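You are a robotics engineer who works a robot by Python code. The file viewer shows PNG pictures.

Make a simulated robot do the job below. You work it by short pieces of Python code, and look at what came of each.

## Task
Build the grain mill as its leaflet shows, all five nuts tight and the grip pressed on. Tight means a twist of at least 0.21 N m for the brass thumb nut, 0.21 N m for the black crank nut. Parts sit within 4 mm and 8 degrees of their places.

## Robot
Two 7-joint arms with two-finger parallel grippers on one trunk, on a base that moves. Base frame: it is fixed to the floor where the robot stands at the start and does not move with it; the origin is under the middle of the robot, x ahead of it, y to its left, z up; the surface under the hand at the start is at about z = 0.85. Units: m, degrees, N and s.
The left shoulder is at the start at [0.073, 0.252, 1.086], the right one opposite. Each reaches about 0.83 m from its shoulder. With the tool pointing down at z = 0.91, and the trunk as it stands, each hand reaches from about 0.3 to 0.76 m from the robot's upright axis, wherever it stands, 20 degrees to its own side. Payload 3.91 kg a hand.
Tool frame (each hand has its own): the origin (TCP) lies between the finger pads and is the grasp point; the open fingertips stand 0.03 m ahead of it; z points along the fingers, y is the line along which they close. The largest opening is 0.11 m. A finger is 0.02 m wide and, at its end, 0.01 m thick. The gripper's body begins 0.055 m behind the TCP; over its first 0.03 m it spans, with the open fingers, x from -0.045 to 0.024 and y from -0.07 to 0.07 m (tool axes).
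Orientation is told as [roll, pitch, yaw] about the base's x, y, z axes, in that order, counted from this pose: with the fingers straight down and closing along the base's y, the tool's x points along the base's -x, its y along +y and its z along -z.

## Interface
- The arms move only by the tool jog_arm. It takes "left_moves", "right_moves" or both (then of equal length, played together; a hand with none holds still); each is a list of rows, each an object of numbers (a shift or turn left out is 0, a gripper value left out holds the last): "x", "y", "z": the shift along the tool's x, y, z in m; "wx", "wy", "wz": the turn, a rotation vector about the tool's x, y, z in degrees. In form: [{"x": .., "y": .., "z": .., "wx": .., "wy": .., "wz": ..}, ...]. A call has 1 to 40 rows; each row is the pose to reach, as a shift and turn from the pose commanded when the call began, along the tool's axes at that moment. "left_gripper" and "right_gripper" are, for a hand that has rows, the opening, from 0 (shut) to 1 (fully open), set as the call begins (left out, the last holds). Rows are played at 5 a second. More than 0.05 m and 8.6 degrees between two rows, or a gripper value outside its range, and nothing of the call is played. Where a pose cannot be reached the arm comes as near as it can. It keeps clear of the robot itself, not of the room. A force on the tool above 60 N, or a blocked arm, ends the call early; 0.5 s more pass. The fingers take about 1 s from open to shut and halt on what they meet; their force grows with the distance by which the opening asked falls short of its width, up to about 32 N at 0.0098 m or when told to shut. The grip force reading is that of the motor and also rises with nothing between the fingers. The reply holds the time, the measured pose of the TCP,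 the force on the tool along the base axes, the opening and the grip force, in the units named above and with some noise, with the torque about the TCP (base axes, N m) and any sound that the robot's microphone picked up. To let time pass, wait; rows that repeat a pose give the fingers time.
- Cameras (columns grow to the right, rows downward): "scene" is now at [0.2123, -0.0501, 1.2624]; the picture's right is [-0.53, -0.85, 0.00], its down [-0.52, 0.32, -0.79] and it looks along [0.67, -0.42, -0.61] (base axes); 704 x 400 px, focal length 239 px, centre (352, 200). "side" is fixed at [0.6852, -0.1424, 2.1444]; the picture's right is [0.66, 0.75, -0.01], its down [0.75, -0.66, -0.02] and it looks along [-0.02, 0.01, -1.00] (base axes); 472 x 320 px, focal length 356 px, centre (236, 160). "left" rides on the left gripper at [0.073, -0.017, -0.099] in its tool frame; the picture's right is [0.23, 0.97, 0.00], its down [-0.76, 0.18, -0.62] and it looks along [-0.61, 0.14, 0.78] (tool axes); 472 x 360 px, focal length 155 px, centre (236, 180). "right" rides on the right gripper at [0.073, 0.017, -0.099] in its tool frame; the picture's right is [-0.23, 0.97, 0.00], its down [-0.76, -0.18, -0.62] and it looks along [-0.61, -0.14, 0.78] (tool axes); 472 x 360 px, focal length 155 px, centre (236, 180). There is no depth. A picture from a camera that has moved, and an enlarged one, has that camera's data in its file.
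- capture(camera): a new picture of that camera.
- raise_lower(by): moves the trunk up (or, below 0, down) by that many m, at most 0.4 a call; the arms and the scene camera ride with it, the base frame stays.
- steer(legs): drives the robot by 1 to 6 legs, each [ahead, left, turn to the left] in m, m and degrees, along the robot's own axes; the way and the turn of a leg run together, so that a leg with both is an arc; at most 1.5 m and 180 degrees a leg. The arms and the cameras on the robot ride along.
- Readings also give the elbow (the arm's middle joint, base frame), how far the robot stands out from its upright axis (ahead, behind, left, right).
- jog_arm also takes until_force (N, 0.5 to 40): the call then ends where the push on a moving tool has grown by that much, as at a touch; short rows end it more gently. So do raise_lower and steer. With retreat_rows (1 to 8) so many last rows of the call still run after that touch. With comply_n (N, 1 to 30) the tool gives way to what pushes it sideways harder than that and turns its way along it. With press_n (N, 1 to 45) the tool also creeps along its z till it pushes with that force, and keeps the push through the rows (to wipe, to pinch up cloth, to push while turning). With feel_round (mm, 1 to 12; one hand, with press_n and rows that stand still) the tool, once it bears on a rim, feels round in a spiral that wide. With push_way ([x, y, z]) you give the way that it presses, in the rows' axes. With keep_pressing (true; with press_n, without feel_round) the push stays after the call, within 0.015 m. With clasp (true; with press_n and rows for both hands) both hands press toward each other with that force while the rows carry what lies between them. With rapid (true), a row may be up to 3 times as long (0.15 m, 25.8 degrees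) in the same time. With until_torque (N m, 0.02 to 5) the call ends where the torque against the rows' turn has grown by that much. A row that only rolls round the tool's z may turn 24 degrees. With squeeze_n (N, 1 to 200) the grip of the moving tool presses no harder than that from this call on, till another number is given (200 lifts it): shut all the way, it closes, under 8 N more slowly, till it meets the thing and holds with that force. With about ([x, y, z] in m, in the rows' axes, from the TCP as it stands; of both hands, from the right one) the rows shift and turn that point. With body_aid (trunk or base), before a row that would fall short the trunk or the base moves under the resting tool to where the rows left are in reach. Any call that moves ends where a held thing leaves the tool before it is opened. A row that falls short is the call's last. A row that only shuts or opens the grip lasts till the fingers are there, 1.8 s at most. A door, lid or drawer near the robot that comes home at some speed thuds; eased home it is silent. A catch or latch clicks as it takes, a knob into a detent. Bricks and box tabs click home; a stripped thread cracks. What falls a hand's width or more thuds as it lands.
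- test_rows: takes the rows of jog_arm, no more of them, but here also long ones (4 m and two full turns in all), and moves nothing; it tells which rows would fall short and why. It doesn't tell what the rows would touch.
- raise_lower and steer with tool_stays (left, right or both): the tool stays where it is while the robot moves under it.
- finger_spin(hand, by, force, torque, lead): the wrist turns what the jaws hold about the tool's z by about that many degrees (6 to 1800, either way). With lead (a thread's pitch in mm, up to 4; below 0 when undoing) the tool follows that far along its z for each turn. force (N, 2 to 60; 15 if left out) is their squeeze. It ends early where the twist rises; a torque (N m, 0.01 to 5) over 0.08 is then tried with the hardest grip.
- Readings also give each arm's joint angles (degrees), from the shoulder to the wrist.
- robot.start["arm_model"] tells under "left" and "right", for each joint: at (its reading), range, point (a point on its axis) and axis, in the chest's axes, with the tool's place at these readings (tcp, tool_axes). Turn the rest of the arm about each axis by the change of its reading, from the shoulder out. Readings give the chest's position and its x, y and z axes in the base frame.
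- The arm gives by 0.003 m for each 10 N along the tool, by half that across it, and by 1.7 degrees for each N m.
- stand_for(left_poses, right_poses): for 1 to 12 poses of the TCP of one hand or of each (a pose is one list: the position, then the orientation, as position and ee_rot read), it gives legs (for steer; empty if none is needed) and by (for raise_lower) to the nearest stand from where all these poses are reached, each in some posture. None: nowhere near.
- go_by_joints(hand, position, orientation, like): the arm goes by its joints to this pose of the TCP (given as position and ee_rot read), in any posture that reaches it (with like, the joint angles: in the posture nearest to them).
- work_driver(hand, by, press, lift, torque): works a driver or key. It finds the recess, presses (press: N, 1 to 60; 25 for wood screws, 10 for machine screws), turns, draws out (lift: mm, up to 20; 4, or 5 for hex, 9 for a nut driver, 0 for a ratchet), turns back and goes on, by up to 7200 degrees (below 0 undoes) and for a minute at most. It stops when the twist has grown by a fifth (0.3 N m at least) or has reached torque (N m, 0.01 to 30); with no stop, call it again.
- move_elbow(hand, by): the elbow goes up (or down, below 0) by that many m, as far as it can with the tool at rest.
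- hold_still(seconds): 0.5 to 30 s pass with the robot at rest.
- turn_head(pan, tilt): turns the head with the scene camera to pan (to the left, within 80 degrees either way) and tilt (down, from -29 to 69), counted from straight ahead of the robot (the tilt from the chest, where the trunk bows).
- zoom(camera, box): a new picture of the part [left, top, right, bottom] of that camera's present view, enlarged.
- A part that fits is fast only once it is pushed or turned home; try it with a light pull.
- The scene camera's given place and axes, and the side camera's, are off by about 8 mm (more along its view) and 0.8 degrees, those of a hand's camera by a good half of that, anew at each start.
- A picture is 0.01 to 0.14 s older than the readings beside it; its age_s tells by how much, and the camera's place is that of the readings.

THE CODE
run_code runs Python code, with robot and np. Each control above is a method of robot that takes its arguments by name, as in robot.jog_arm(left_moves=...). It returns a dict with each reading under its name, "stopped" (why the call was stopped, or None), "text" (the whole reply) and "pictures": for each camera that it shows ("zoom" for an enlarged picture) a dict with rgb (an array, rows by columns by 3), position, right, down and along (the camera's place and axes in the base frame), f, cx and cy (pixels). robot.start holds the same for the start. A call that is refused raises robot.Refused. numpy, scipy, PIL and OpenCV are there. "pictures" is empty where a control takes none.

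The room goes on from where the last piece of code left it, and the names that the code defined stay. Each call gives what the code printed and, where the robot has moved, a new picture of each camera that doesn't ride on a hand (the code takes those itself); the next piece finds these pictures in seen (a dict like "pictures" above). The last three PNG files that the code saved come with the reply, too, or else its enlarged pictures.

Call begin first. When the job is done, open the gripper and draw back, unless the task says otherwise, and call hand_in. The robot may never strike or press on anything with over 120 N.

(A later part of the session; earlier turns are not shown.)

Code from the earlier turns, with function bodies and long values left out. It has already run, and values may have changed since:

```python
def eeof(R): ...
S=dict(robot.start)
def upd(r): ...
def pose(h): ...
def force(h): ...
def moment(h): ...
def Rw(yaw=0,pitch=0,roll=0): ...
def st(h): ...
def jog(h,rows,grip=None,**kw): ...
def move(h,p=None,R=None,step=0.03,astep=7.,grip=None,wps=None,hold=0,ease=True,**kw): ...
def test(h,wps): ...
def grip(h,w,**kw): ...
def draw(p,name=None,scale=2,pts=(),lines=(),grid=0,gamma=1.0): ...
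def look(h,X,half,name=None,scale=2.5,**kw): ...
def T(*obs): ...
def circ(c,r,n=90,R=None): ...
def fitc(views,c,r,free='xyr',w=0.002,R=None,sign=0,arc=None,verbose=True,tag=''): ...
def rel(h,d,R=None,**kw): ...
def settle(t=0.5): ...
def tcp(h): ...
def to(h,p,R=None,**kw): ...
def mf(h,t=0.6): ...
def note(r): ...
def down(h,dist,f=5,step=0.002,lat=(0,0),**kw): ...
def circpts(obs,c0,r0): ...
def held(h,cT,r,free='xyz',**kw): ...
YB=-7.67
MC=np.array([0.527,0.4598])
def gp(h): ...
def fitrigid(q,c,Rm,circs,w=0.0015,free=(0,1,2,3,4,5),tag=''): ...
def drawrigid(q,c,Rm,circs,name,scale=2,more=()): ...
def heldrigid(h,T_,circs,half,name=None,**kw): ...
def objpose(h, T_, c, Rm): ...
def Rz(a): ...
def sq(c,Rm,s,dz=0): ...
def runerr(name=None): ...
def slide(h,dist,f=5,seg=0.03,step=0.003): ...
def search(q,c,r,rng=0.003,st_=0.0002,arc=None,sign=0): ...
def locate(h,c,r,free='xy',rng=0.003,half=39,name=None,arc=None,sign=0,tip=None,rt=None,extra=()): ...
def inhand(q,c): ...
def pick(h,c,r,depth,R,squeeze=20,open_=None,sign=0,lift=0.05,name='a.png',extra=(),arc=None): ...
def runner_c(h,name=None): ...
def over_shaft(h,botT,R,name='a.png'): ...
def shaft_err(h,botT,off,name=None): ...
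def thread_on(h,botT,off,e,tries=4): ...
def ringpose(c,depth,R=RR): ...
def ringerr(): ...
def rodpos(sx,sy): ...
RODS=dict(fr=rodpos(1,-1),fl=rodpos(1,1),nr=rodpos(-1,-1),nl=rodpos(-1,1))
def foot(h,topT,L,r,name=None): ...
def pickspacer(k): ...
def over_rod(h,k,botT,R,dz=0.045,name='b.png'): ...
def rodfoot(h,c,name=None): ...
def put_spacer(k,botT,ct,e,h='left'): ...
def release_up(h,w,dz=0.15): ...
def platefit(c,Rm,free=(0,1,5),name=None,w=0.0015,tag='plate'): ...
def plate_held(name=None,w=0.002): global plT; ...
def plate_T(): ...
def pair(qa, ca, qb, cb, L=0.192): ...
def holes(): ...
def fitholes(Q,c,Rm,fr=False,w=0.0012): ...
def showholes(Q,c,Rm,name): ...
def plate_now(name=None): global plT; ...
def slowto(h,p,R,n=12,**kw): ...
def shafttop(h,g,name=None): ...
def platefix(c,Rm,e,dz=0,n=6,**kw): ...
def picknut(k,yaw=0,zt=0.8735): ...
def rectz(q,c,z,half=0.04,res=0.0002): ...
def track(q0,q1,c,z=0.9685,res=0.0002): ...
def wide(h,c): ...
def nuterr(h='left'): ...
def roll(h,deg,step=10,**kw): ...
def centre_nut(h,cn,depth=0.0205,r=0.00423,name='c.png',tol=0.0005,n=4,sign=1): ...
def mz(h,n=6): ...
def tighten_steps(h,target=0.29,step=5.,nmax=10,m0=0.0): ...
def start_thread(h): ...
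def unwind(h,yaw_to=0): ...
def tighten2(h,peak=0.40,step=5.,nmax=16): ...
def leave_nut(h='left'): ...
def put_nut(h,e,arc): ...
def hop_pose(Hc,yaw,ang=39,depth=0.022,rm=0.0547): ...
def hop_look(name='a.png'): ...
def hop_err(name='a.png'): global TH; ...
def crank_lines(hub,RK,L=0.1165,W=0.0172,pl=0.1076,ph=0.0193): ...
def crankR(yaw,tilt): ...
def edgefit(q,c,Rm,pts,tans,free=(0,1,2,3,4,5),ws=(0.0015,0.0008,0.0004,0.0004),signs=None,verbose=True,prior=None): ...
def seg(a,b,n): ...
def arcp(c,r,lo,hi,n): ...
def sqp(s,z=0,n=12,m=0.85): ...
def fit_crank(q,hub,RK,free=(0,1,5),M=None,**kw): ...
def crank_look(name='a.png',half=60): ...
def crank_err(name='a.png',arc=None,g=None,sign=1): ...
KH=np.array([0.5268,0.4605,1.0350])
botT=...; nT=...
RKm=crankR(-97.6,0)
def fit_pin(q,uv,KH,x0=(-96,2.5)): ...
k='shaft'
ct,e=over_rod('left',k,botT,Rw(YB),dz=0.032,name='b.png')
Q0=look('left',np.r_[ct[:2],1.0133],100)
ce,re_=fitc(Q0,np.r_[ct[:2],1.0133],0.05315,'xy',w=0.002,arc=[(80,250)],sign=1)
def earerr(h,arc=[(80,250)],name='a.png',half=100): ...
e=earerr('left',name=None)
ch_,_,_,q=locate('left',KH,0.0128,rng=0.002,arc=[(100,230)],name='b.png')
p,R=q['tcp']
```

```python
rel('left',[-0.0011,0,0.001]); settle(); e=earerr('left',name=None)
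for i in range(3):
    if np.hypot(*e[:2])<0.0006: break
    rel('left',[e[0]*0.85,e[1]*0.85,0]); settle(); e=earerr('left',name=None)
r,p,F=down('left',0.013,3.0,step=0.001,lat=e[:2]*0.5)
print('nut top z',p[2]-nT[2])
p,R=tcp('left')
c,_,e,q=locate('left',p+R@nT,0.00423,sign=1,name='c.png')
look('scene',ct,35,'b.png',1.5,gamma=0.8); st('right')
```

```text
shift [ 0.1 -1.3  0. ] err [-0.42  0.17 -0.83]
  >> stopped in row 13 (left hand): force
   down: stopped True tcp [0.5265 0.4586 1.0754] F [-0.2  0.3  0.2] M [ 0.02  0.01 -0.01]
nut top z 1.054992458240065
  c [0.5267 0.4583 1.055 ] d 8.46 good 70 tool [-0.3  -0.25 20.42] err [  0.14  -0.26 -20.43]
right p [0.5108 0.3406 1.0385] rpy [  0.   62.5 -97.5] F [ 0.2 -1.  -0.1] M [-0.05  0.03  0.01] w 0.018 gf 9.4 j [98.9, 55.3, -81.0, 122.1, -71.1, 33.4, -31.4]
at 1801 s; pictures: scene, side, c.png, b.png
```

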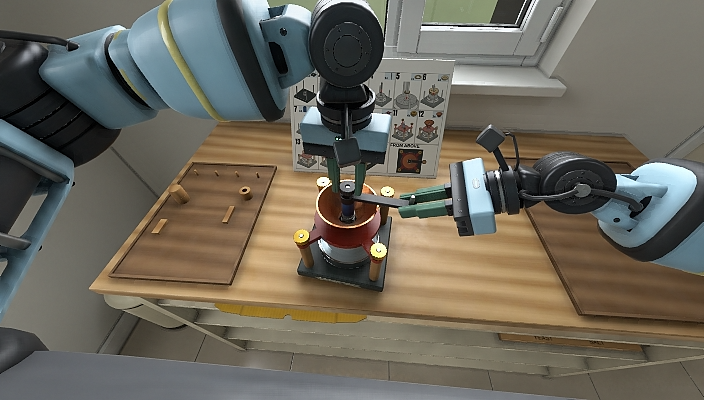

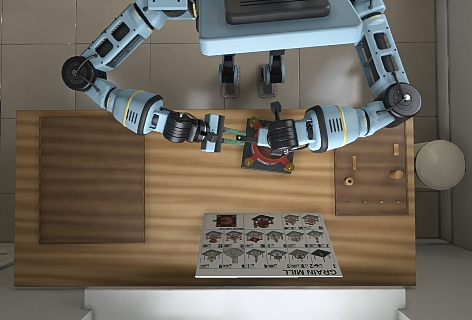

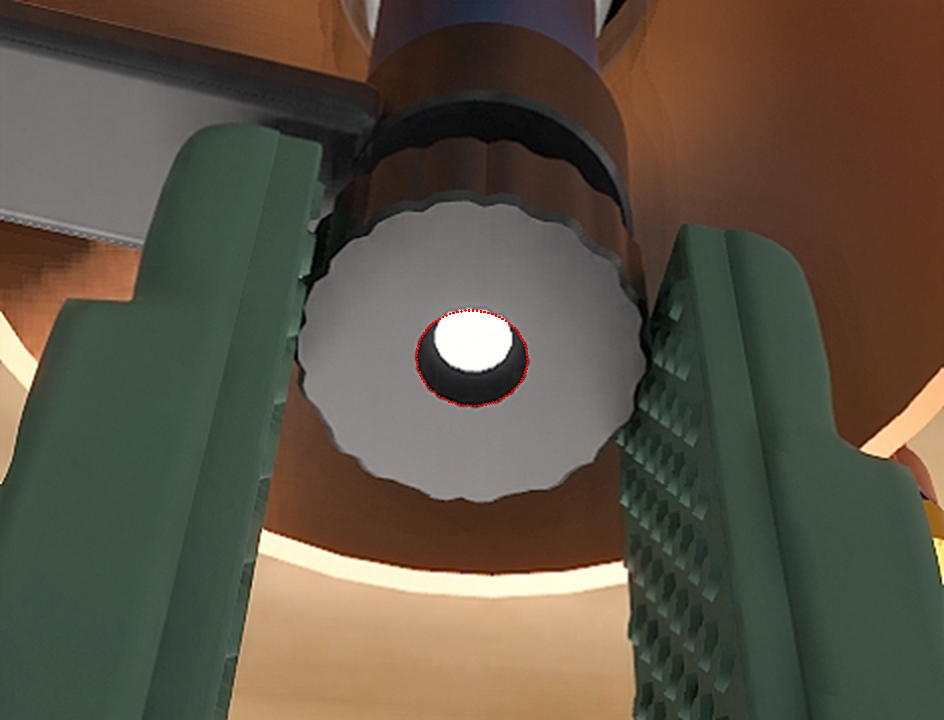

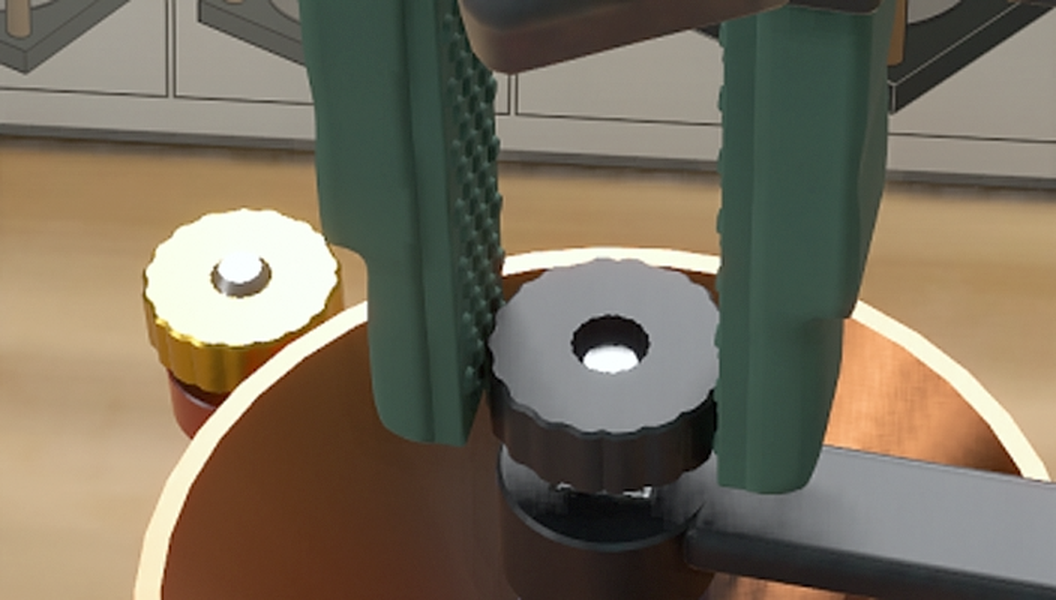

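```python
r=jog('left',[dict(x=0)]*6,press_n=3,comply_n=1.5)
cn,e=start_thread('left'); st('left'); st('right'); print(S['left_elbow'],S["left joints allow a turn about the tool's z of"])
r=upd(robot.finger_spin(hand='left',by=720,force=15,torque=0.3,lead=1.25)); note(r); st('left'); st('right')
c,_,e,q=locate('left',[cn[0],cn[1],1.052],0.00423,sign=0,name='c.png')
look('right',ct-[0,0.03,0.01],60,'a.png',2,gamma=0.7)
```

```text
roll [0.526  0.4592 1.0754] [-0.2  1.8  3. ] [ 0.07 -0.   -0.01]
  roll [0.5271 0.4599 1.0756] [1. 1. 3.] [0.   0.06 0.03]
  c [0.5262 0.4595 1.0551] d 8.46 good 74 tool [ 0.24 -1.08 19.9 ] err [ -0.17  -1.08 -19.9 ]
  c [0.526  0.4597 1.0551] d 8.46 good 73 tool [-0.44 -0.95 22.1 ] err [  0.5   -0.92 -22.1 ]
  c [0.5254 0.4598 1.0551] d 8.46 good 73 tool [-0.07  0.08 19.52] err [  0.11   0.11 -19.52]
left p [0.5248 0.4591 1.075 ] rpy [ 0.1 -0.2 -0.1] F [-0.4 -0.8  0.1] M [0.02 0.03 0.02] w 0.0373 gf 0.2 j [123.8, 20.7, -86.8, 100.3, 100.9, -95.0, 80.6]
right p [0.5103 0.3413 1.0378] rpy [  0.   62.5 -97.5] F [ 0.9 -0.8 -0.4] M [-0.02  0.02  0.01] w 0.018 gf 9.6 j [98.5, 55.3, -81.2, 122.0, -71.0, 33.2, -31.7]
[0.8353, 0.2768, 1.2329] [250.0, -90.0]
  >> fingers rolled: 720.0 | strokes: 5
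left p [0.5272 0.4595 1.0737] rpy [  -0.3   -0.4 -179.9] F [ 0.1 -0.6  0.2] M [-0.02  0.01 -0.01] w 0.042 gf 0.0 j [105.2, 15.9, -64.3, 99.7, 86.1, -114.7, -98.4]
right p [0.5103 0.3413 1.0377] rpy [  0.   62.5 -97.6] F [0.5 0.7 0.2] M [-0.01  0.01  0.  ] w 0.018 gf 9.4 j [98.6, 55.3, -81.2, 122.0, -71.2, 33.2, -31.5]
  c [0.5272 0.4601 1.052 ] d 8.46 good 77 tool [-0.18 -0.16 21.9 ] err [ -0.3    0.29 -21.9 ]
at 1854 s; pictures: scene, side, c.png, a.png
```

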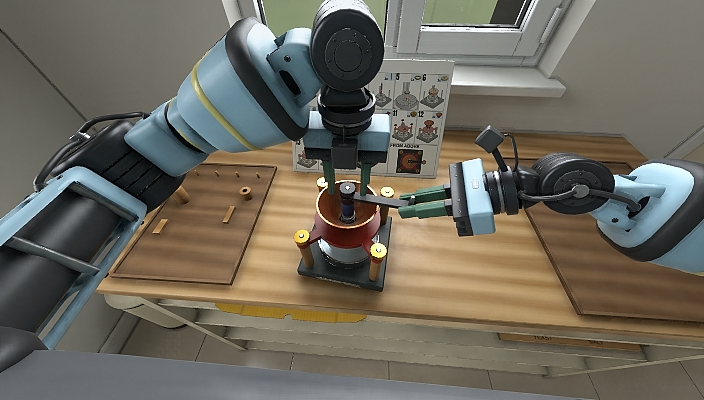

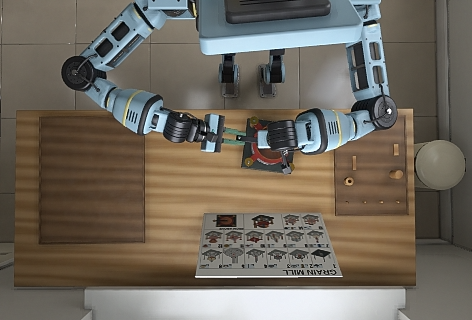

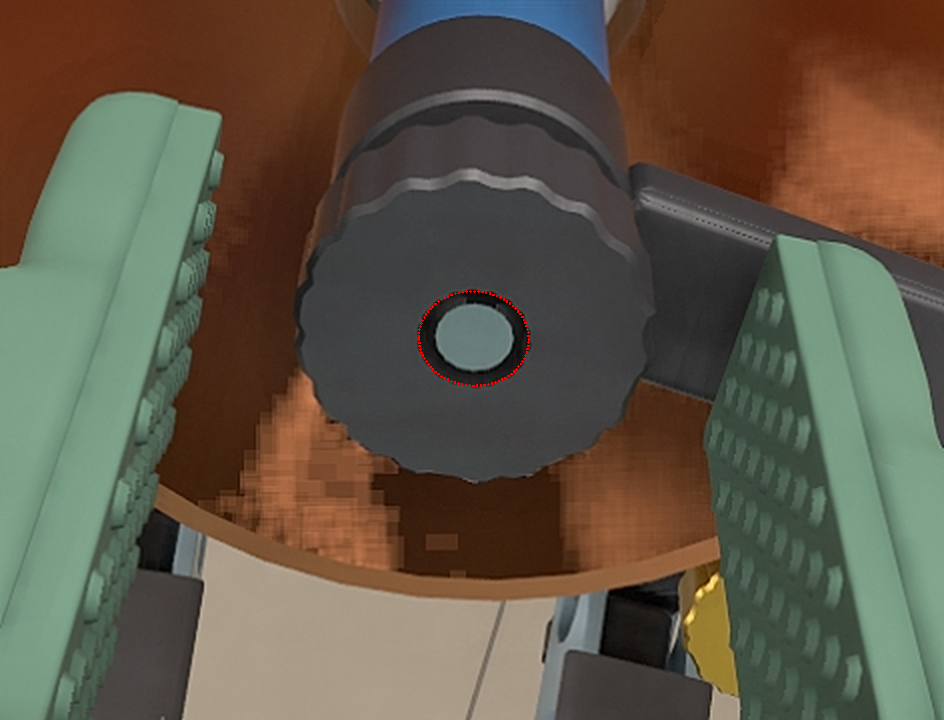

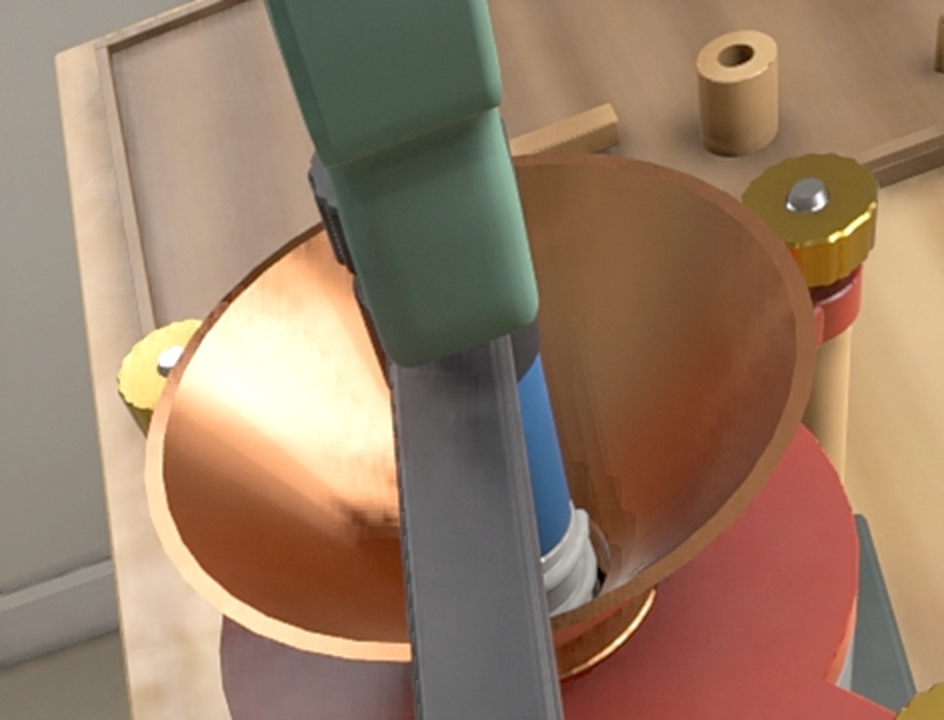

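```python
unwind('left')
cn,e=centre_nut('left',[cn[0],cn[1],1.052],depth=0.020,tol=0.0007,sign=0)
r=upd(robot.finger_spin(hand='left',by=580,force=15,torque=0.3,lead=1.25)); note(r); st('left'); st('right')
unwind('left')
cn,e=centre_nut('left',[cn[0],cn[1],1.0502],depth=0.0195,tol=0.0007,sign=0)
look('scene',ct,35,'b.png',1.5,gamma=0.8); st('right')
```

```text
c [0.5274 0.4599 1.052 ] d 8.46 good 90 tool [-0.03 -0.68 21.57] err [ -0.15  -0.64 -21.57]
  c [0.5261 0.4602 1.052 ] d 8.46 good 87 tool [-0.22  0.43 21.04] err [  0.06   0.48 -21.04]
  >> fingers rolled: 580.0 | strokes: 4
left p [0.526  0.4583 1.0712] rpy [ -0.5   0.  139.9] F [-0.9  0.1  0.3] M [ 0.01  0.02 -0.01] w 0.0425 gf 0.1 j [105.2, 15.8, -64.1, 100.2, 85.5, -114.9, -138.2]
right p [0.5106 0.341  1.038 ] rpy [ -0.2  62.2 -97.8] F [-0.3 -0.8  0.5] M [-0.02  0.02  0.05] w 0.018 gf 9.5 j [99.1, 55.3, -80.9, 122.0, -70.8, 33.8, -31.3]
  c [0.5268 0.459  1.0502] d 8.46 good 73 tool [ 1.29 -0.38 21.18] err [ -1.29  -0.27 -21.19]
  c [0.5263 0.4588 1.0502] d 8.46 good 72 tool [-0.83 -0.12 20.34] err [  0.83  -0.03 -20.34]
  c [0.5264 0.4579 1.0502] d 8.46 good 78 tool [ 0.07  0.82 17.88] err [ -0.07   0.9  -17.88]
  c [0.5267 0.4588 1.0502] d 8.46 good 72 tool [ 1.04 -0.6  20.94] err [ -1.04  -0.5  -20.94]
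right p [0.5113 0.3404 1.0382] rpy [  0.   62.6 -97.7] F [ 1.1 -0.9  1.4] M [ 0.04 -0.02 -0.06] w 0.0179 gf 9.4 j [97.7, 55.1, -81.2, 121.5, -70.7, 33.3, -32.4]
at 1895 s; pictures: scene, side, c.png, b.png
```

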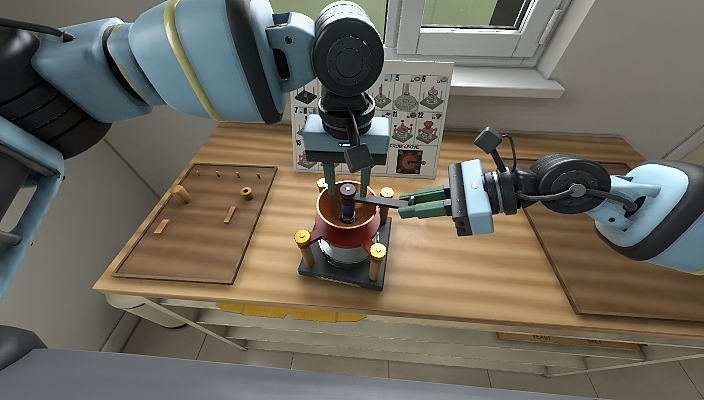

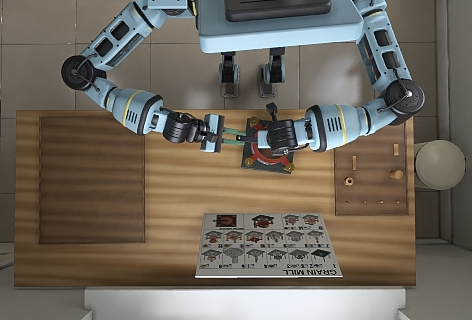

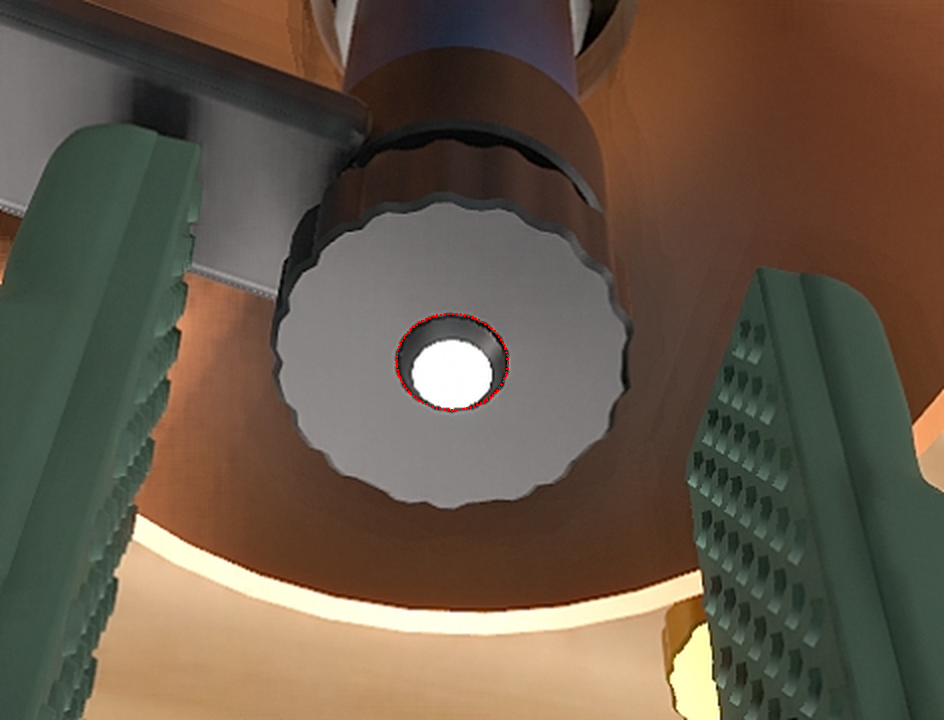

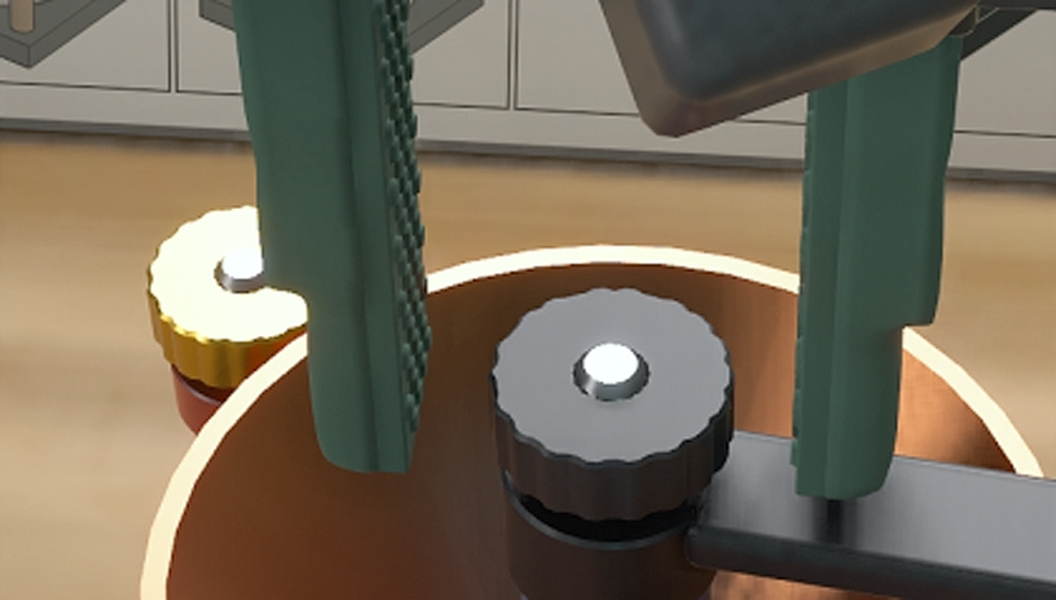

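```python
grip('right',0,squeeze_n=25)
rel('left',[e[0]*0.7,e[1]*0.7,-0.001]); settle()
cn,e=centre_nut('left',cn,depth=0.0197,tol=0.0008,sign=0,n=3)
grip('left',0,squeeze_n=200); settle(); st('left'); st('right')
out=tighten2('left',step=7,nmax=24)
st('right')
c,_,e,q=locate('left',cn,0.00423,sign=0,name='c.png')
look('scene',ct+[0,-0.04,-0.02],60,'b.png',1.5,gamma=0.8)
```

```text
c [0.5258 0.4593 1.0502] d 8.46 good 73 tool [ 0.18 -0.68 19.66] err [ -0.19  -0.6  -19.66]
left p [0.5255 0.4595 1.0695] rpy [0.2 0.  0. ] F [-0.1  0.  -0.1] M [-0.03  0.03  0.02] w 0.0258 gf 31.7 j [124.6, 20.5, -89.8, 100.1, 101.7, -92.6, 80.2]
right p [0.5113 0.3404 1.0383] rpy [ -0.1  62.6 -97.7] F [ 0.1 -0.  -0.6] M [-0.   -0.03 -0.03] w 0.0173 gf 25.8 j [97.8, 55.1, -81.2, 121.5, -70.7, 33.3, -32.4]
0 yaw -6.9 Mz now 0.11 rest [-0.035  0.002  0.04 ] F [ 0.4 -2.   0.7] w 0.0258
1 yaw -14.0 Mz now 0.11 rest [ 0.035 -0.009  0.03 ] F [ 0.6 -0.4  2.3] w 0.0258
2 yaw -20.9 Mz now 0.08 rest [ 0.017 -0.012  0.045] F [ 0.  -0.6  2.5] w 0.0258
3 yaw -27.9 Mz now 0.08 rest [-0.033 -0.023  0.06 ] F [ 0.2 -1.1  3.9] w 0.0258
4 yaw -34.8 Mz now 0.06 rest [-0.041 -0.029  0.055] F [ 0.7 -2.8  0.9] w 0.0258
5 yaw -41.6 Mz now 0.16 rest [0.009 0.028 0.05 ] F [ 1.9 -0.6  0.6] w 0.0258
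6 yaw -48.8 Mz now 0.12 rest [-0.001 -0.067  0.065] F [1.8 0.5 3. ] w 0.0258
7 yaw -55.6 Mz now 0.12 rest [ 0.015 -0.086  0.065] F [ 2.1  1.1 -0.5] w 0.0258
8 yaw -62.9 Mz now 0.13 rest [0.018 0.009 0.05 ] F [ 1.2  0.6 -0.5] w 0.0258
9 yaw -69.7 Mz now 0.06 rest [ 0.003 -0.011  0.04 ] F [ 0.4 -0.3  2.4] w 0.0258
10 yaw -76.6 Mz now 0.14 rest [0.002 0.028 0.05 ] F [ 0.7  0.2 -0.1] w 0.0258
11 yaw -83.7 Mz now 0.12 rest [ 0.003 -0.17   0.085] F [2.8 1.8 1.5] w 0.0257
12 yaw -90.9 Mz now 0.18 rest [-0.066 -0.091  0.105] F [ 2.9 -1.5 -0.1] w 0.0257
13 yaw -97.8 Mz now 0.2 rest [ 0.016 -0.019  0.06 ] F [ 0.6  0.1 -0.5] w 0.0257
14 yaw -104.6 Mz now 0.14 rest [ 0.021 -0.055  0.085] F [2.5 0.3 0.3] w 0.0257
15 yaw -112.0 Mz now 0.15 rest [-0.007 -0.152  0.075] F [ 3.  -0.1  0.1] w 0.0257
16 yaw -118.7 Mz now 0.15 rest [-0.035 -0.097  0.065] F [ 2.2 -2.2  0.6] w 0.0257
17 yaw -125.7 Mz now 0.15 rest [ 0.001 -0.138  0.075] F [3.9 1.  1.9] w 0.0257
18 yaw -132.8 Mz now 0.2 rest [ 0.02  -0.016  0.065] F [1.2 0.3 2.7] w 0.0257
19 yaw -139.1 Mz now 0.64 rest [-0.017 -0.087  0.405] F [ 2.5 -0.7  0.9] w 0.0257
right p [0.5113 0.3411 1.0387] rpy [ -0.2  62.4 -97.7] F [-3.   0.2  0.2] M [-0.09 -0.   -0.04] w 0.0173 gf 25.8 j [97.5, 55.1, -81.4, 121.5, -70.9, 33.2, -32.3]
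  c [0.5273 0.4604 1.0502] d 8.46 good 80 tool [ 0.55 -0.28 19.25] err [  0.39   0.62 -19.24]
at 1935 s; pictures: scene, side, c.png, b.png
```

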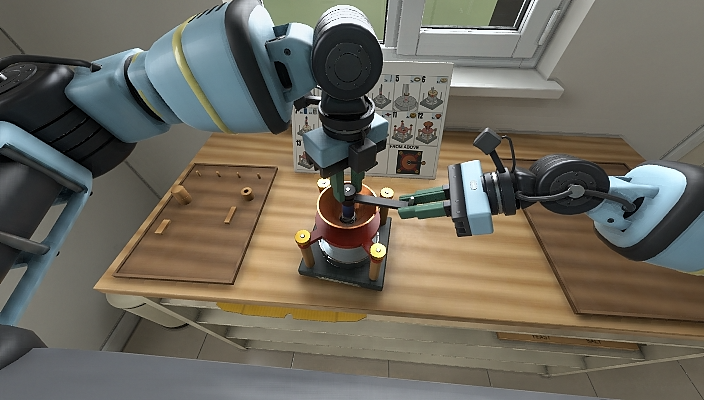

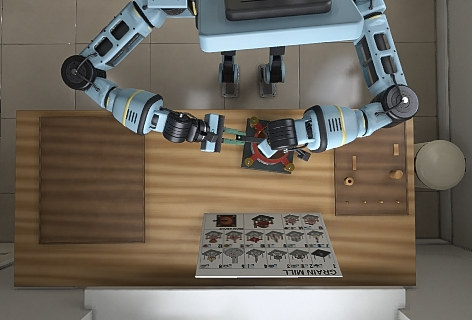

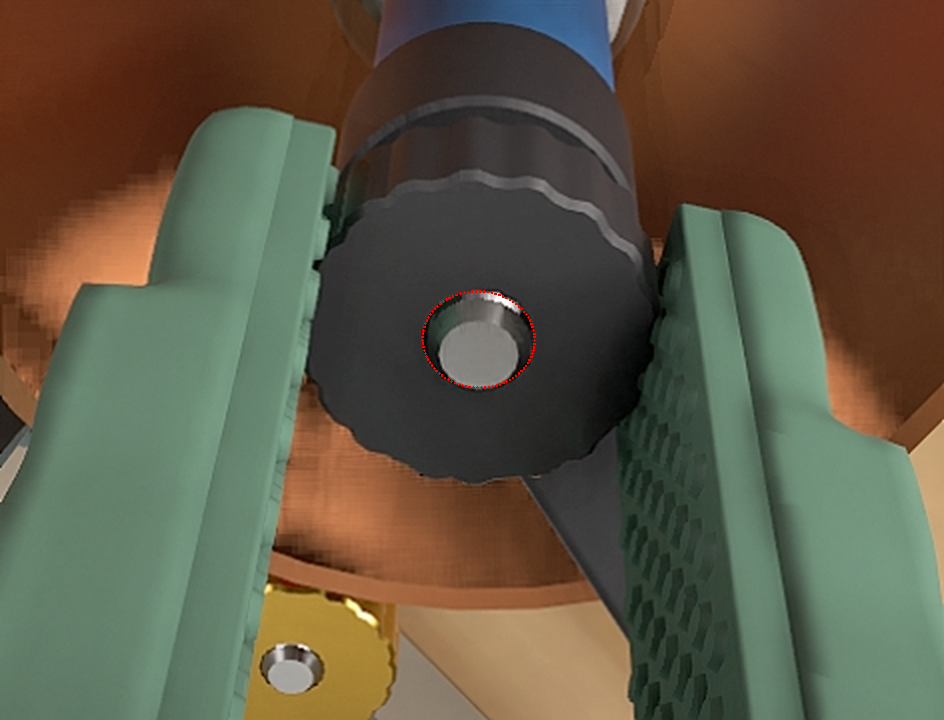

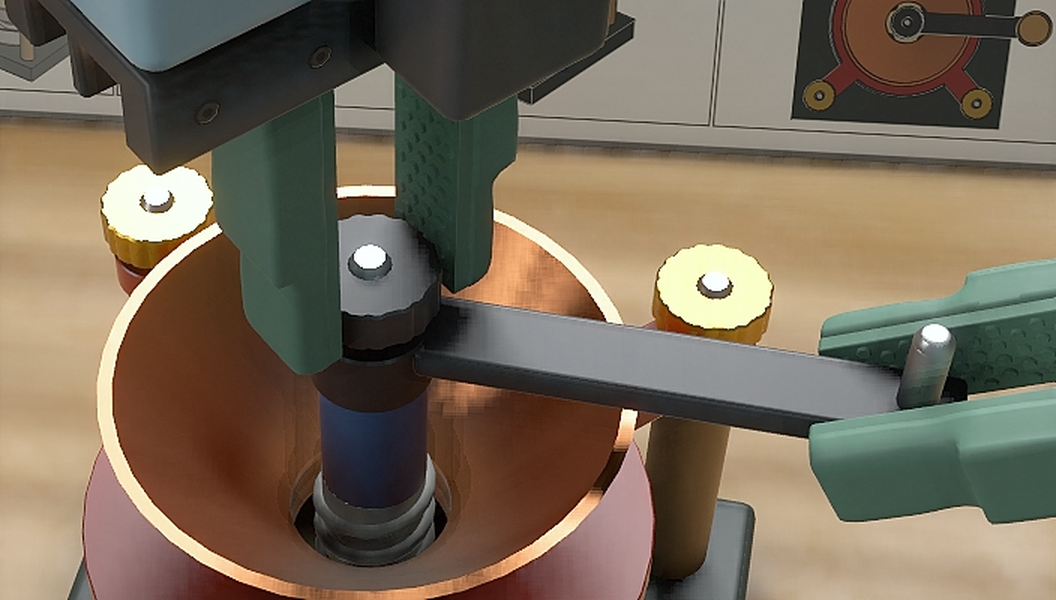

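```python
look('scene',KH+RKm[:,0]*0.05,50,'a.png',1.5,gamma=0.8)
print(mz('left',2),force('right'))
for i in range(6):
    r=jog('left',[dict(wz=-0.5),dict(wz=-1.0),dict(wz=-1.5)]); ma=moment('left')[2]; fr_=force('right'); 
    print(i,'yaw',eeof(pose('left')[1])[2].round(1),'Mz now',round(ma,2),'right F',fr_.round(1),'w',S['left_gripper_width'])
    if ma<-0.25: break
look('scene',KH+RKm[:,0]*0.05,50,'b.png',1.5,gamma=0.8)
```

```text
[ 0.0224 -0.0866  0.385 ] [-3.4712  0.024  -0.1   ]
0 yaw -138.3 Mz now 0.11 right F [-2.1 -0.8  0. ] w 0.0257
1 yaw -136.8 Mz now 0.02 right F [-2.1  0.1 -0.8] w 0.0257
2 yaw -135.4 Mz now 0.03 right F [-1.5 -0.3 -0.3] w 0.0256
3 yaw -134.4 Mz now -0.09 right F [-0.  -0.1 -0.4] w 0.0251
4 yaw -132.6 Mz now -0.11 right F [-0.3  0.5  0.8] w 0.0251
5 yaw -131.4 Mz now -0.12 right F [-0.3 -0.1 -0.4] w 0.0251
at 1941 s; pictures: scene, side, a.png, b.png
```

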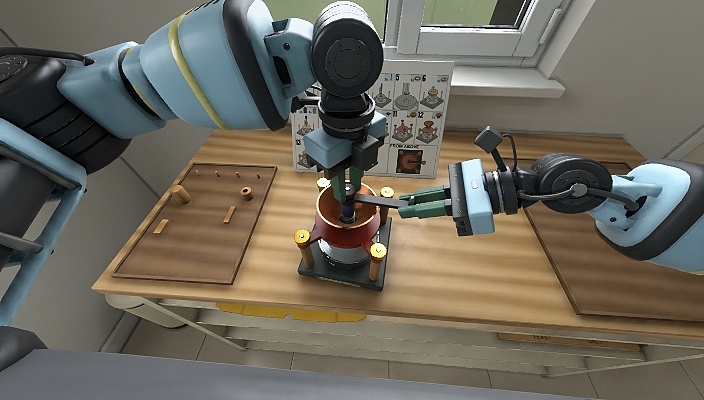

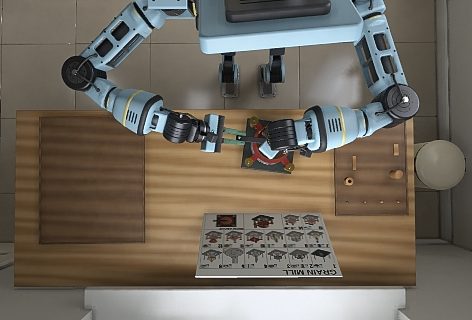

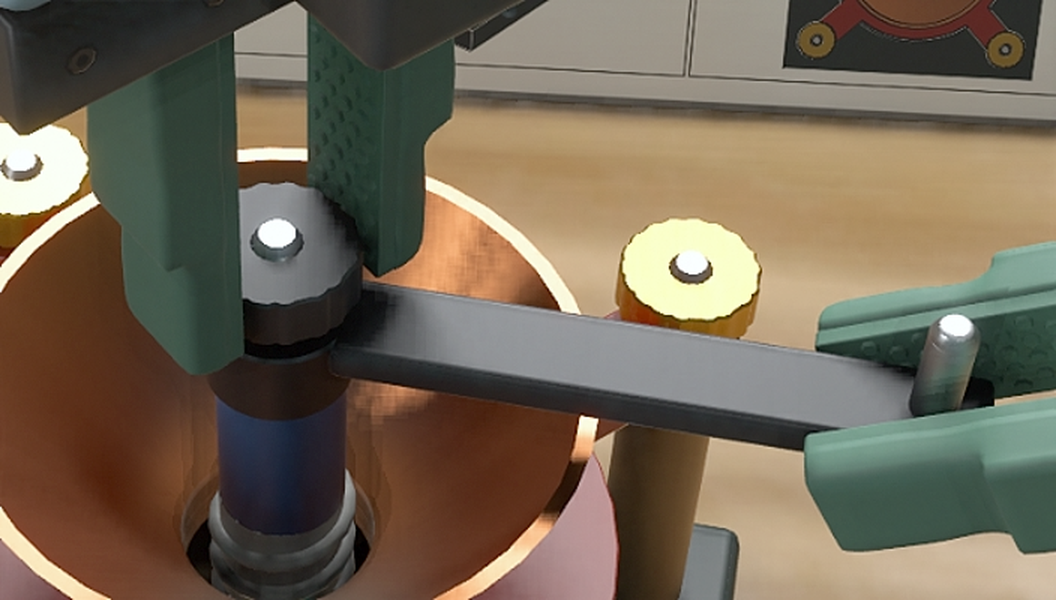

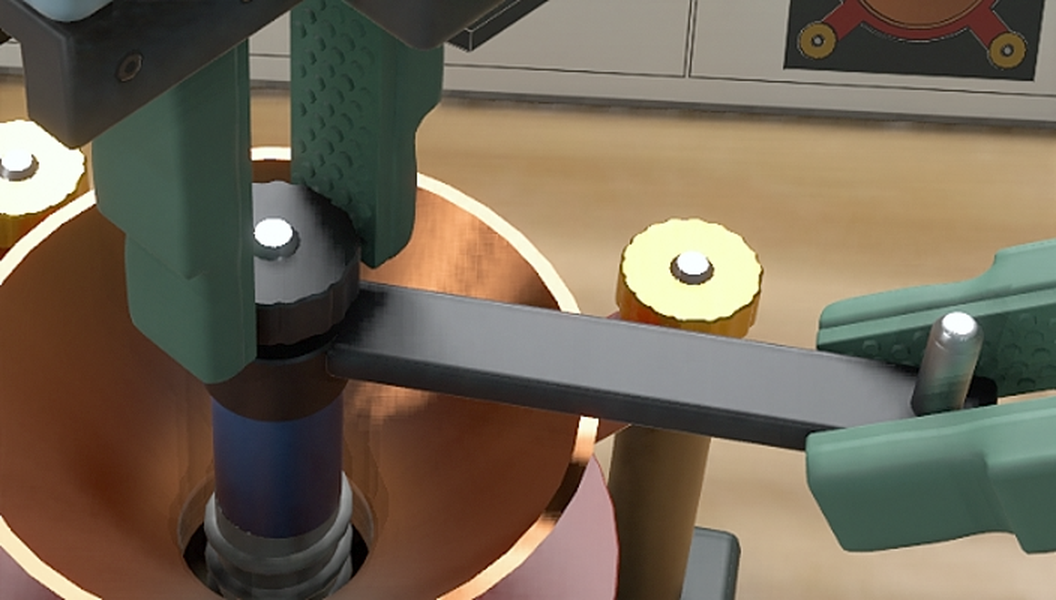

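```python
for i in range(12):
    r=jog('left',[dict(wz=-0.7),dict(wz=-1.4),dict(wz=-2.0)]); ma=moment('left')[2]; fr_=force('right'); 
    print(i,'yaw',eeof(pose('left')[1])[2].round(1),'Mz now',round(ma,2),'left F',force('left').round(1),'right F',fr_.round(1),'M',moment('right').round(2),'w',S['left_gripper_width'])
    if ma<-0.24: break
look('scene',KH+RKm[:,0]*0.05,50,'b.png',1.5,gamma=0.8)
look('left',[*MC,0.975],40,'a.png',2,gamma=0.6)
```

```text
0 yaw -129.3 Mz now -0.14 left F [ 1.2 -0.2  0. ] right F [-0.5 -0.5 -0.2] M [-0.01 -0.02  0.18] w 0.0251
1 yaw -127.2 Mz now -0.08 left F [1.3 0.5 0.1] right F [-1.  -0.9 -0.2] M [-0.02 -0.05  0.14] w 0.025
2 yaw -125.2 Mz now -0.09 left F [0.9 0.1 2.4] right F [-0.5  0.2 -0.6] M [-0.03  0.02  0.04] w 0.025
3 yaw -123.2 Mz now -0.11 left F [-0.   0.5  0.2] right F [-0.5 -0.5 -0.3] M [-0.03  0.    0.09] w 0.025
4 yaw -121.0 Mz now -0.08 left F [ 0.6 -0.3  0.2] right F [-0.4 -0.2  0.7] M [-0.   -0.06  0.14] w 0.025
5 yaw -119.1 Mz now -0.14 left F [ 0.4  0.  -0.3] right F [ 0.1 -1.2 -0.2] M [-0.02  0.01  0.11] w 0.025
6 yaw -117.2 Mz now -0.08 left F [ 1.  -0.2  0.5] right F [-0.2 -0.1 -0.5] M [-0.02 -0.04  0.15] w 0.025
7 yaw -115.2 Mz now -0.13 left F [0.2 0.2 0.3] right F [ 1.1 -0.6 -0.2] M [-0.03 -0.04  0.16] w 0.025
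8 yaw -113.1 Mz now -0.1 left F [-0.4 -0.2  0.7] right F [-1.2 -0.6  0.2] M [0.   0.03 0.07] w 0.025
9 yaw -111.2 Mz now -0.11 left F [ 0.3 -3.3 -0.1] right F [0.3 1.7 1.6] M [-0.04 -0.01  0.09] w 0.025
10 yaw -109.4 Mz now -0.14 left F [ 0.4 -3.4  0.2] right F [-0.3  2.3  0.7] M [-0.06 -0.02  0.15] w 0.025
11 yaw -107.2 Mz now -0.1 left F [ 1.6 -2.   0.8] right F [0.2 1.8 0.6] M [-0.07 -0.09  0.15] w 0.025
at 1951 s; pictures: scene, side, b.png, a.png
```

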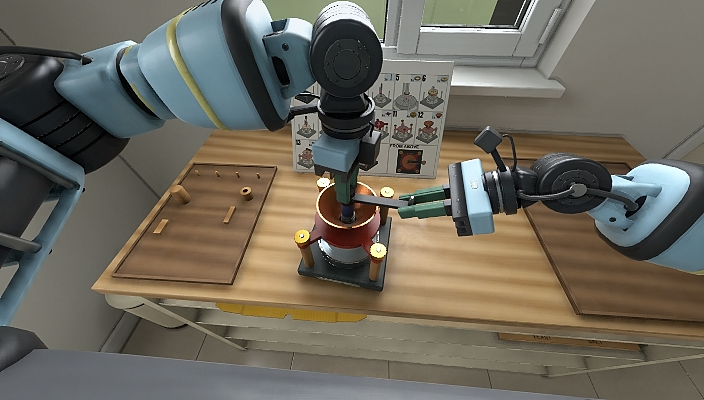

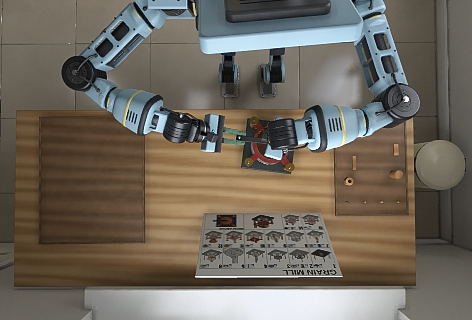

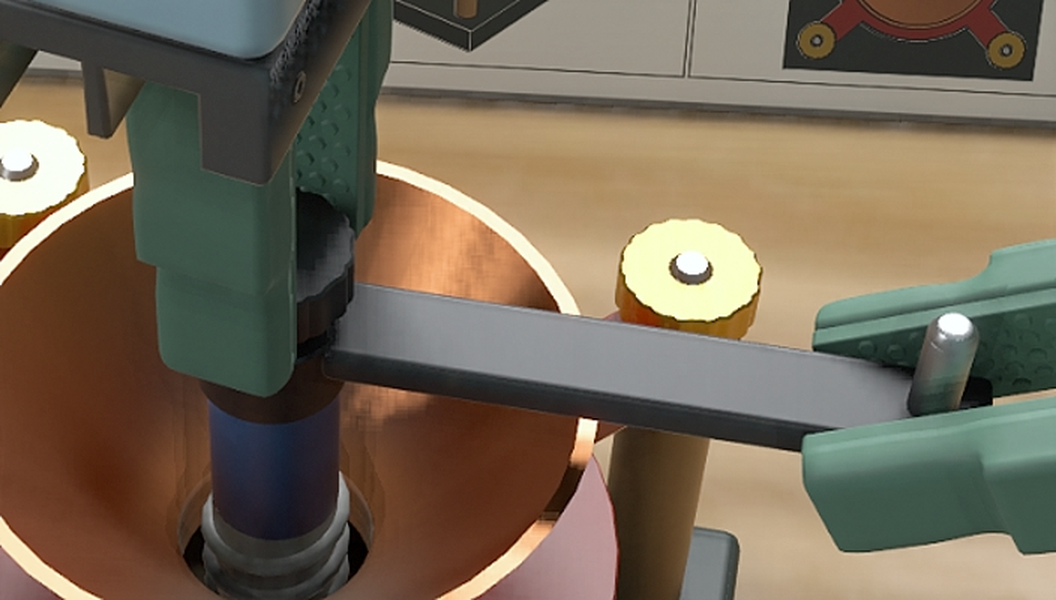

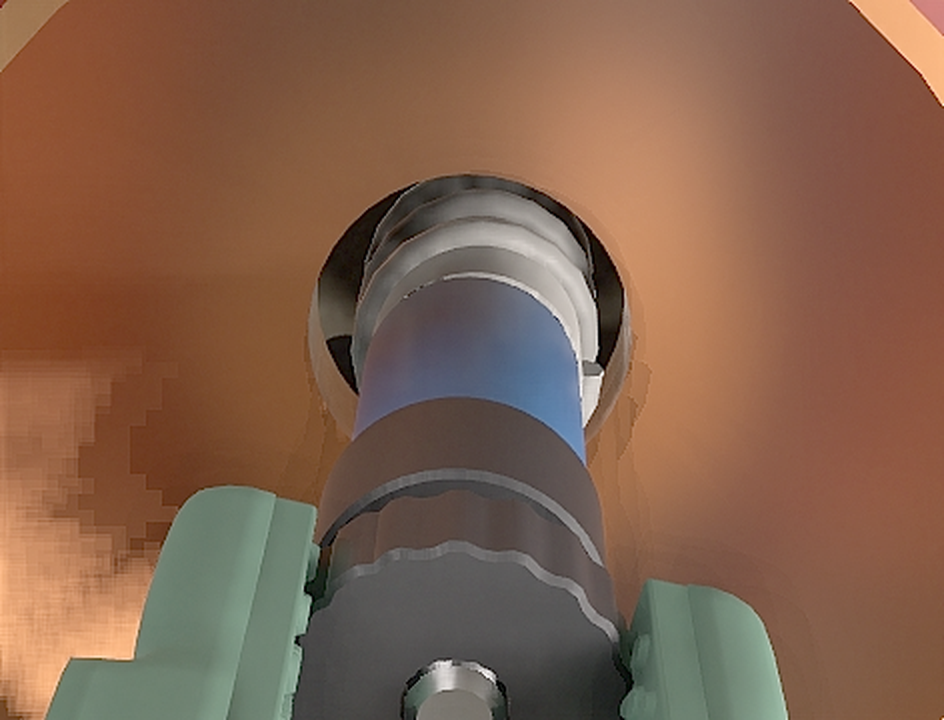

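```python
LOG=[]
for i in range(24):
    y=eeof(pose('left')[1])[2]; s=3.0 if y>-128 else 1.0
    r=jog('left',[dict(wz=s*(j+1)/3) for j in range(3)]); ma=moment('left')[2]; y=eeof(pose('left')[1])[2]
    print(i,'yaw',y.round(1),'Mz',round(ma,2),'left F',force('left').round(1),'right F',force('right').round(1),'M',moment('right').round(2),'w',S['left_gripper_width'],'z',pose('left')[0][2].round(4))
    LOG.append((y,ma))
    if ma>0.36: break
print(r['text'])
look('right',ct-[0,0.01,0.01],25,'a.png',2,gamma=0.6)
look('scene',ct-[0,0.01,0.01],20,'b.png',1.5,gamma=0.6)
```

```text
0 yaw -109.5 Mz 0.12 left F [1.3 0.9 0.6] right F [-0.3  0.2 -0.4] M [0.04 0.06 0.04] w 0.025 z 1.0699
1 yaw -112.7 Mz 0.16 left F [1.3 0.3 2.8] right F [-0.6 -0.2  0. ] M [-0.01  0.02 -0.02] w 0.025 z 1.0699
2 yaw -115.7 Mz 0.17 left F [ 0.4 -0.6  0.5] right F [-0.5  0.6  0.4] M [0.03 0.05 0.01] w 0.025 z 1.0699
3 yaw -118.4 Mz 0.14 left F [2.6 0.2 0.4] right F [-1.3 -0.8  0.2] M [-0.04 -0.02  0.05] w 0.025 z 1.0699
4 yaw -121.4 Mz 0.09 left F [ 1.3 -1.8  2.7] right F [-1.1  1.2  0. ] M [-0.09 -0.01  0.02] w 0.025 z 1.0698
5 yaw -124.9 Mz 0.07 left F [ 1.7 -0.8  0.2] right F [-0.9  0.8  0.5] M [-0.07 -0.03  0.1 ] w 0.025 z 1.0698
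6 yaw -127.6 Mz 0.14 left F [ 1.5 -0.4 -0.6] right F [-1.2  0.8 -0.6] M [-0.01  0.06  0.04] w 0.025 z 1.0697
7 yaw -130.5 Mz 0.17 left F [ 0.5 -0.4 -0.1] right F [-1.3  0.3  0.9] M [0.02 0.05 0.  ] w 0.025 z 1.0699
8 yaw -131.4 Mz 0.14 left F [1.8 0.  0.6] right F [-1.4  0.1  0.5] M [-0.01 -0.02  0.03] w 0.025 z 1.0699
9 yaw -132.4 Mz 0.14 left F [0.7 0.5 0.8] right F [-0.8 -0.6 -0.7] M [-0.02  0.02 -0.05] w 0.025 z 1.0699
10 yaw -133.5 Mz 0.17 left F [ 1.1 -2.3  1.9] right F [-0.8  0.8 -0.8] M [-0.1   0.05 -0.03] w 0.025 z 1.0699
11 yaw -134.2 Mz 0.35 left F [ 1.8 -1.1  0. ] right F [-2.6 -0.3  0.6] M [-0.   -0.01 -0.09] w 0.025 z 1.0699
12 yaw -135.1 Mz 0.34 left F [ 2.1 -2.1  2.7] right F [-0.9  1.3  0.2] M [-0.03  0.01 -0.05] w 0.025 z 1.0699
13 yaw -135.9 Mz 0.56 left F [ 3.1 -0.8  0.5] right F [-3.5  0.7  1.1] M [-0.06  0.02 -0.16] w 0.025 z 1.0699
t: 1962.9
left_position: [0.6985, 0.0006, 1.0699]
left_ee_rot: [0.0, 0.5, -177.0]
left_contact_force: [1.8, -2.6, 0.5]
left_moment: [-0.03, -0.07, 0.56]
left_gripper_width: 0.025
left_gripper_force: 31.9
left_joint angles: [118.3, 20.3, -82.4, 100.5, 96.5, -98.5, -54.6]
left_elbow: [0.8348, 0.2718, 1.2121]
right_position: [0.6096, -0.0787, 1.0387]
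right_ee_rot: [-0.2, 62.4, -138.9]
right_contact_force: [-2.2, 2.8, 1.1]
right_moment: [-0.03, 0.05, -0.16]
right_gripper_width: 0.0173
right_gripper_force: 25.5
right_joint angles: [97.7, 55.2, -81.4, 121.7, -71.3, 33.0, -31.8]
right_elbow: [0.1909, -0.2865, 1.1246]
left joints allow a turn about the tool's z of: [110.0, -230.0]
trunk travel left (down, up): [-0.435, 0.079]
robot x, y, heading: [0.3343, 0.2644, -41.4]
stands out: [0.513, 0.28, 0.4, 0.575]
chest position: [0.356, 0.2422, 1.1842]
chest axes: [[0.6921, -0.6102, -0.3857], [0.6613, 0.7501, 0.0], [0.2893, -0.2551, 0.9226]]
head pan, tilt: [4.9, 50.1]
at 1963 s; pictures: scene, side, a.png, b.png
```

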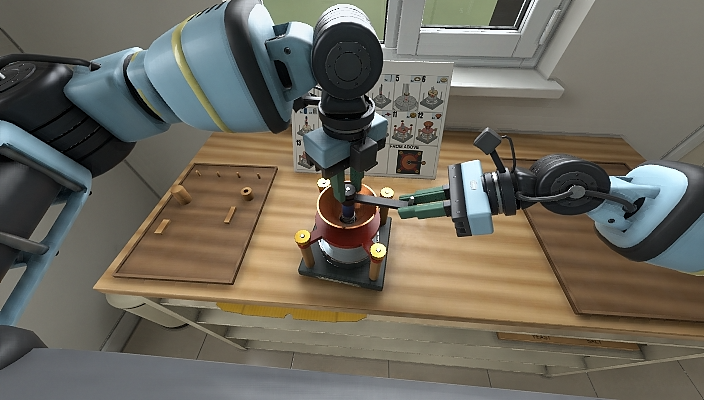

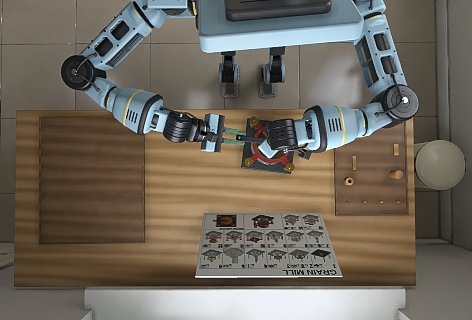

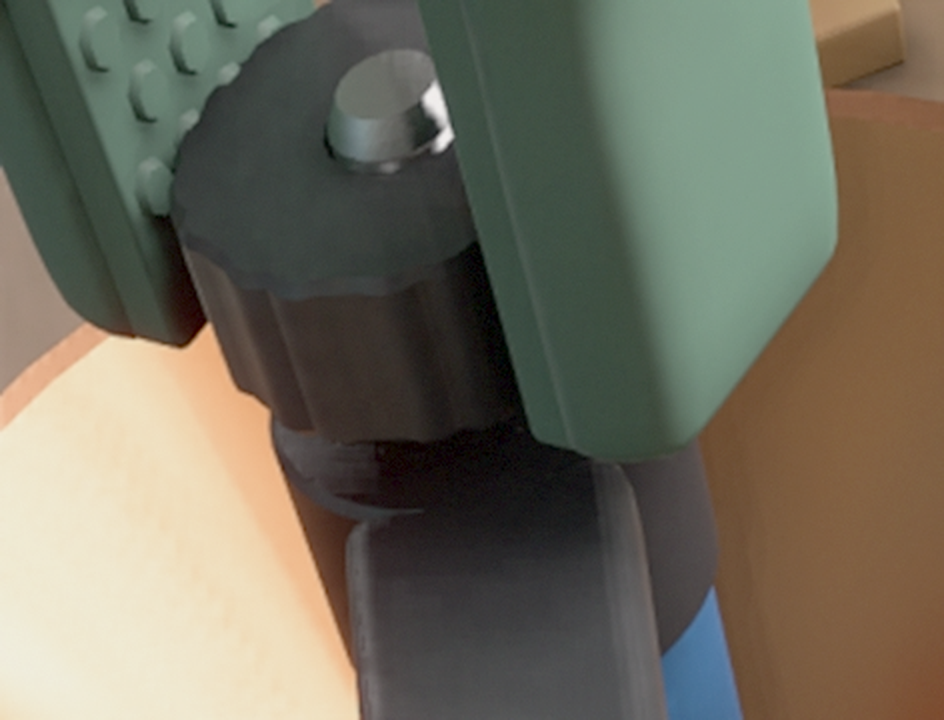

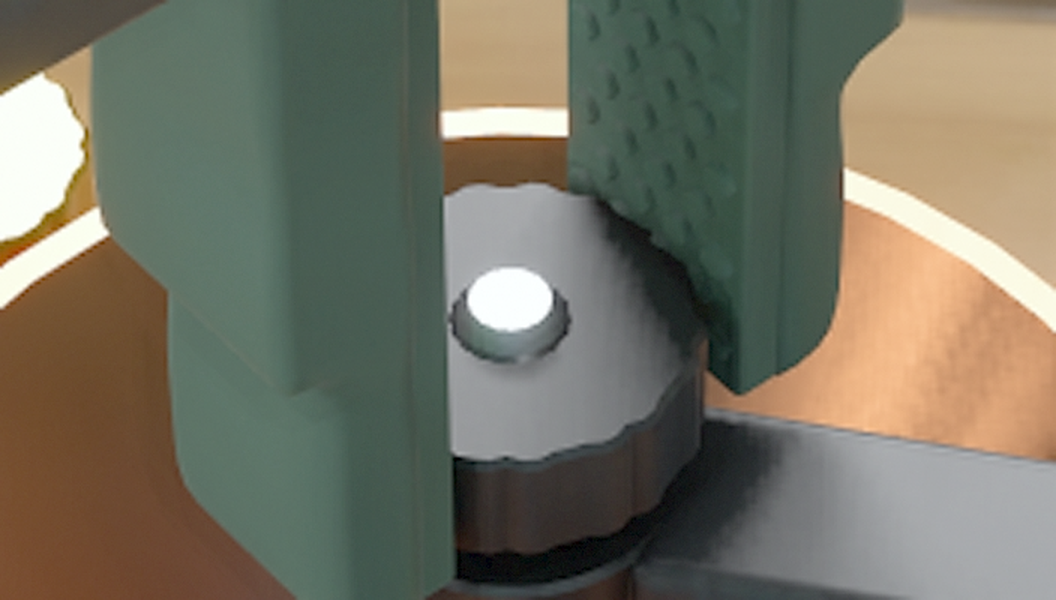

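```python
print(mz('left',2))
grip('left',0.040); settle()
qb0=look('left',cn,39,'c.png',1.5,gamma=0.6)
rel('left',[0,0,0.05],step=0.015); unwind('left'); move('left',[0.55,0.62,1.16],Rw(0))
st('right'); print(mf('right',1),moment('right'))
qa=look('right',KH+RKm[:,0]*0.07,80,'a.png',2,lines=crank_lines(KH,RKm),gamma=0.8)
grip('right',0.040); settle(); upd(robot.hold_still(seconds=1.0))
qb=look('right',KH+RKm[:,0]*0.07,80,'b.png',2,lines=crank_lines(KH,RKm),gamma=0.8)
```

```text
[ 0.0183 -0.0438  0.415 ]
right p [0.5105 0.3415 1.0392] rpy [ -0.2  62.2 -97.6] F [-1.  -0.1 -1.1] M [-0.15  0.04 -0.03] w 0.0173 gf 25.4 j [99.8, 55.3, -80.8, 122.4, -71.2, 34.0, -30.5]
[-0.0048 -0.0705 -0.62  ] [-0.0827  0.034   0.03  ]
at 1975 s; pictures: scene, side, c.png, a.png, b.png
```

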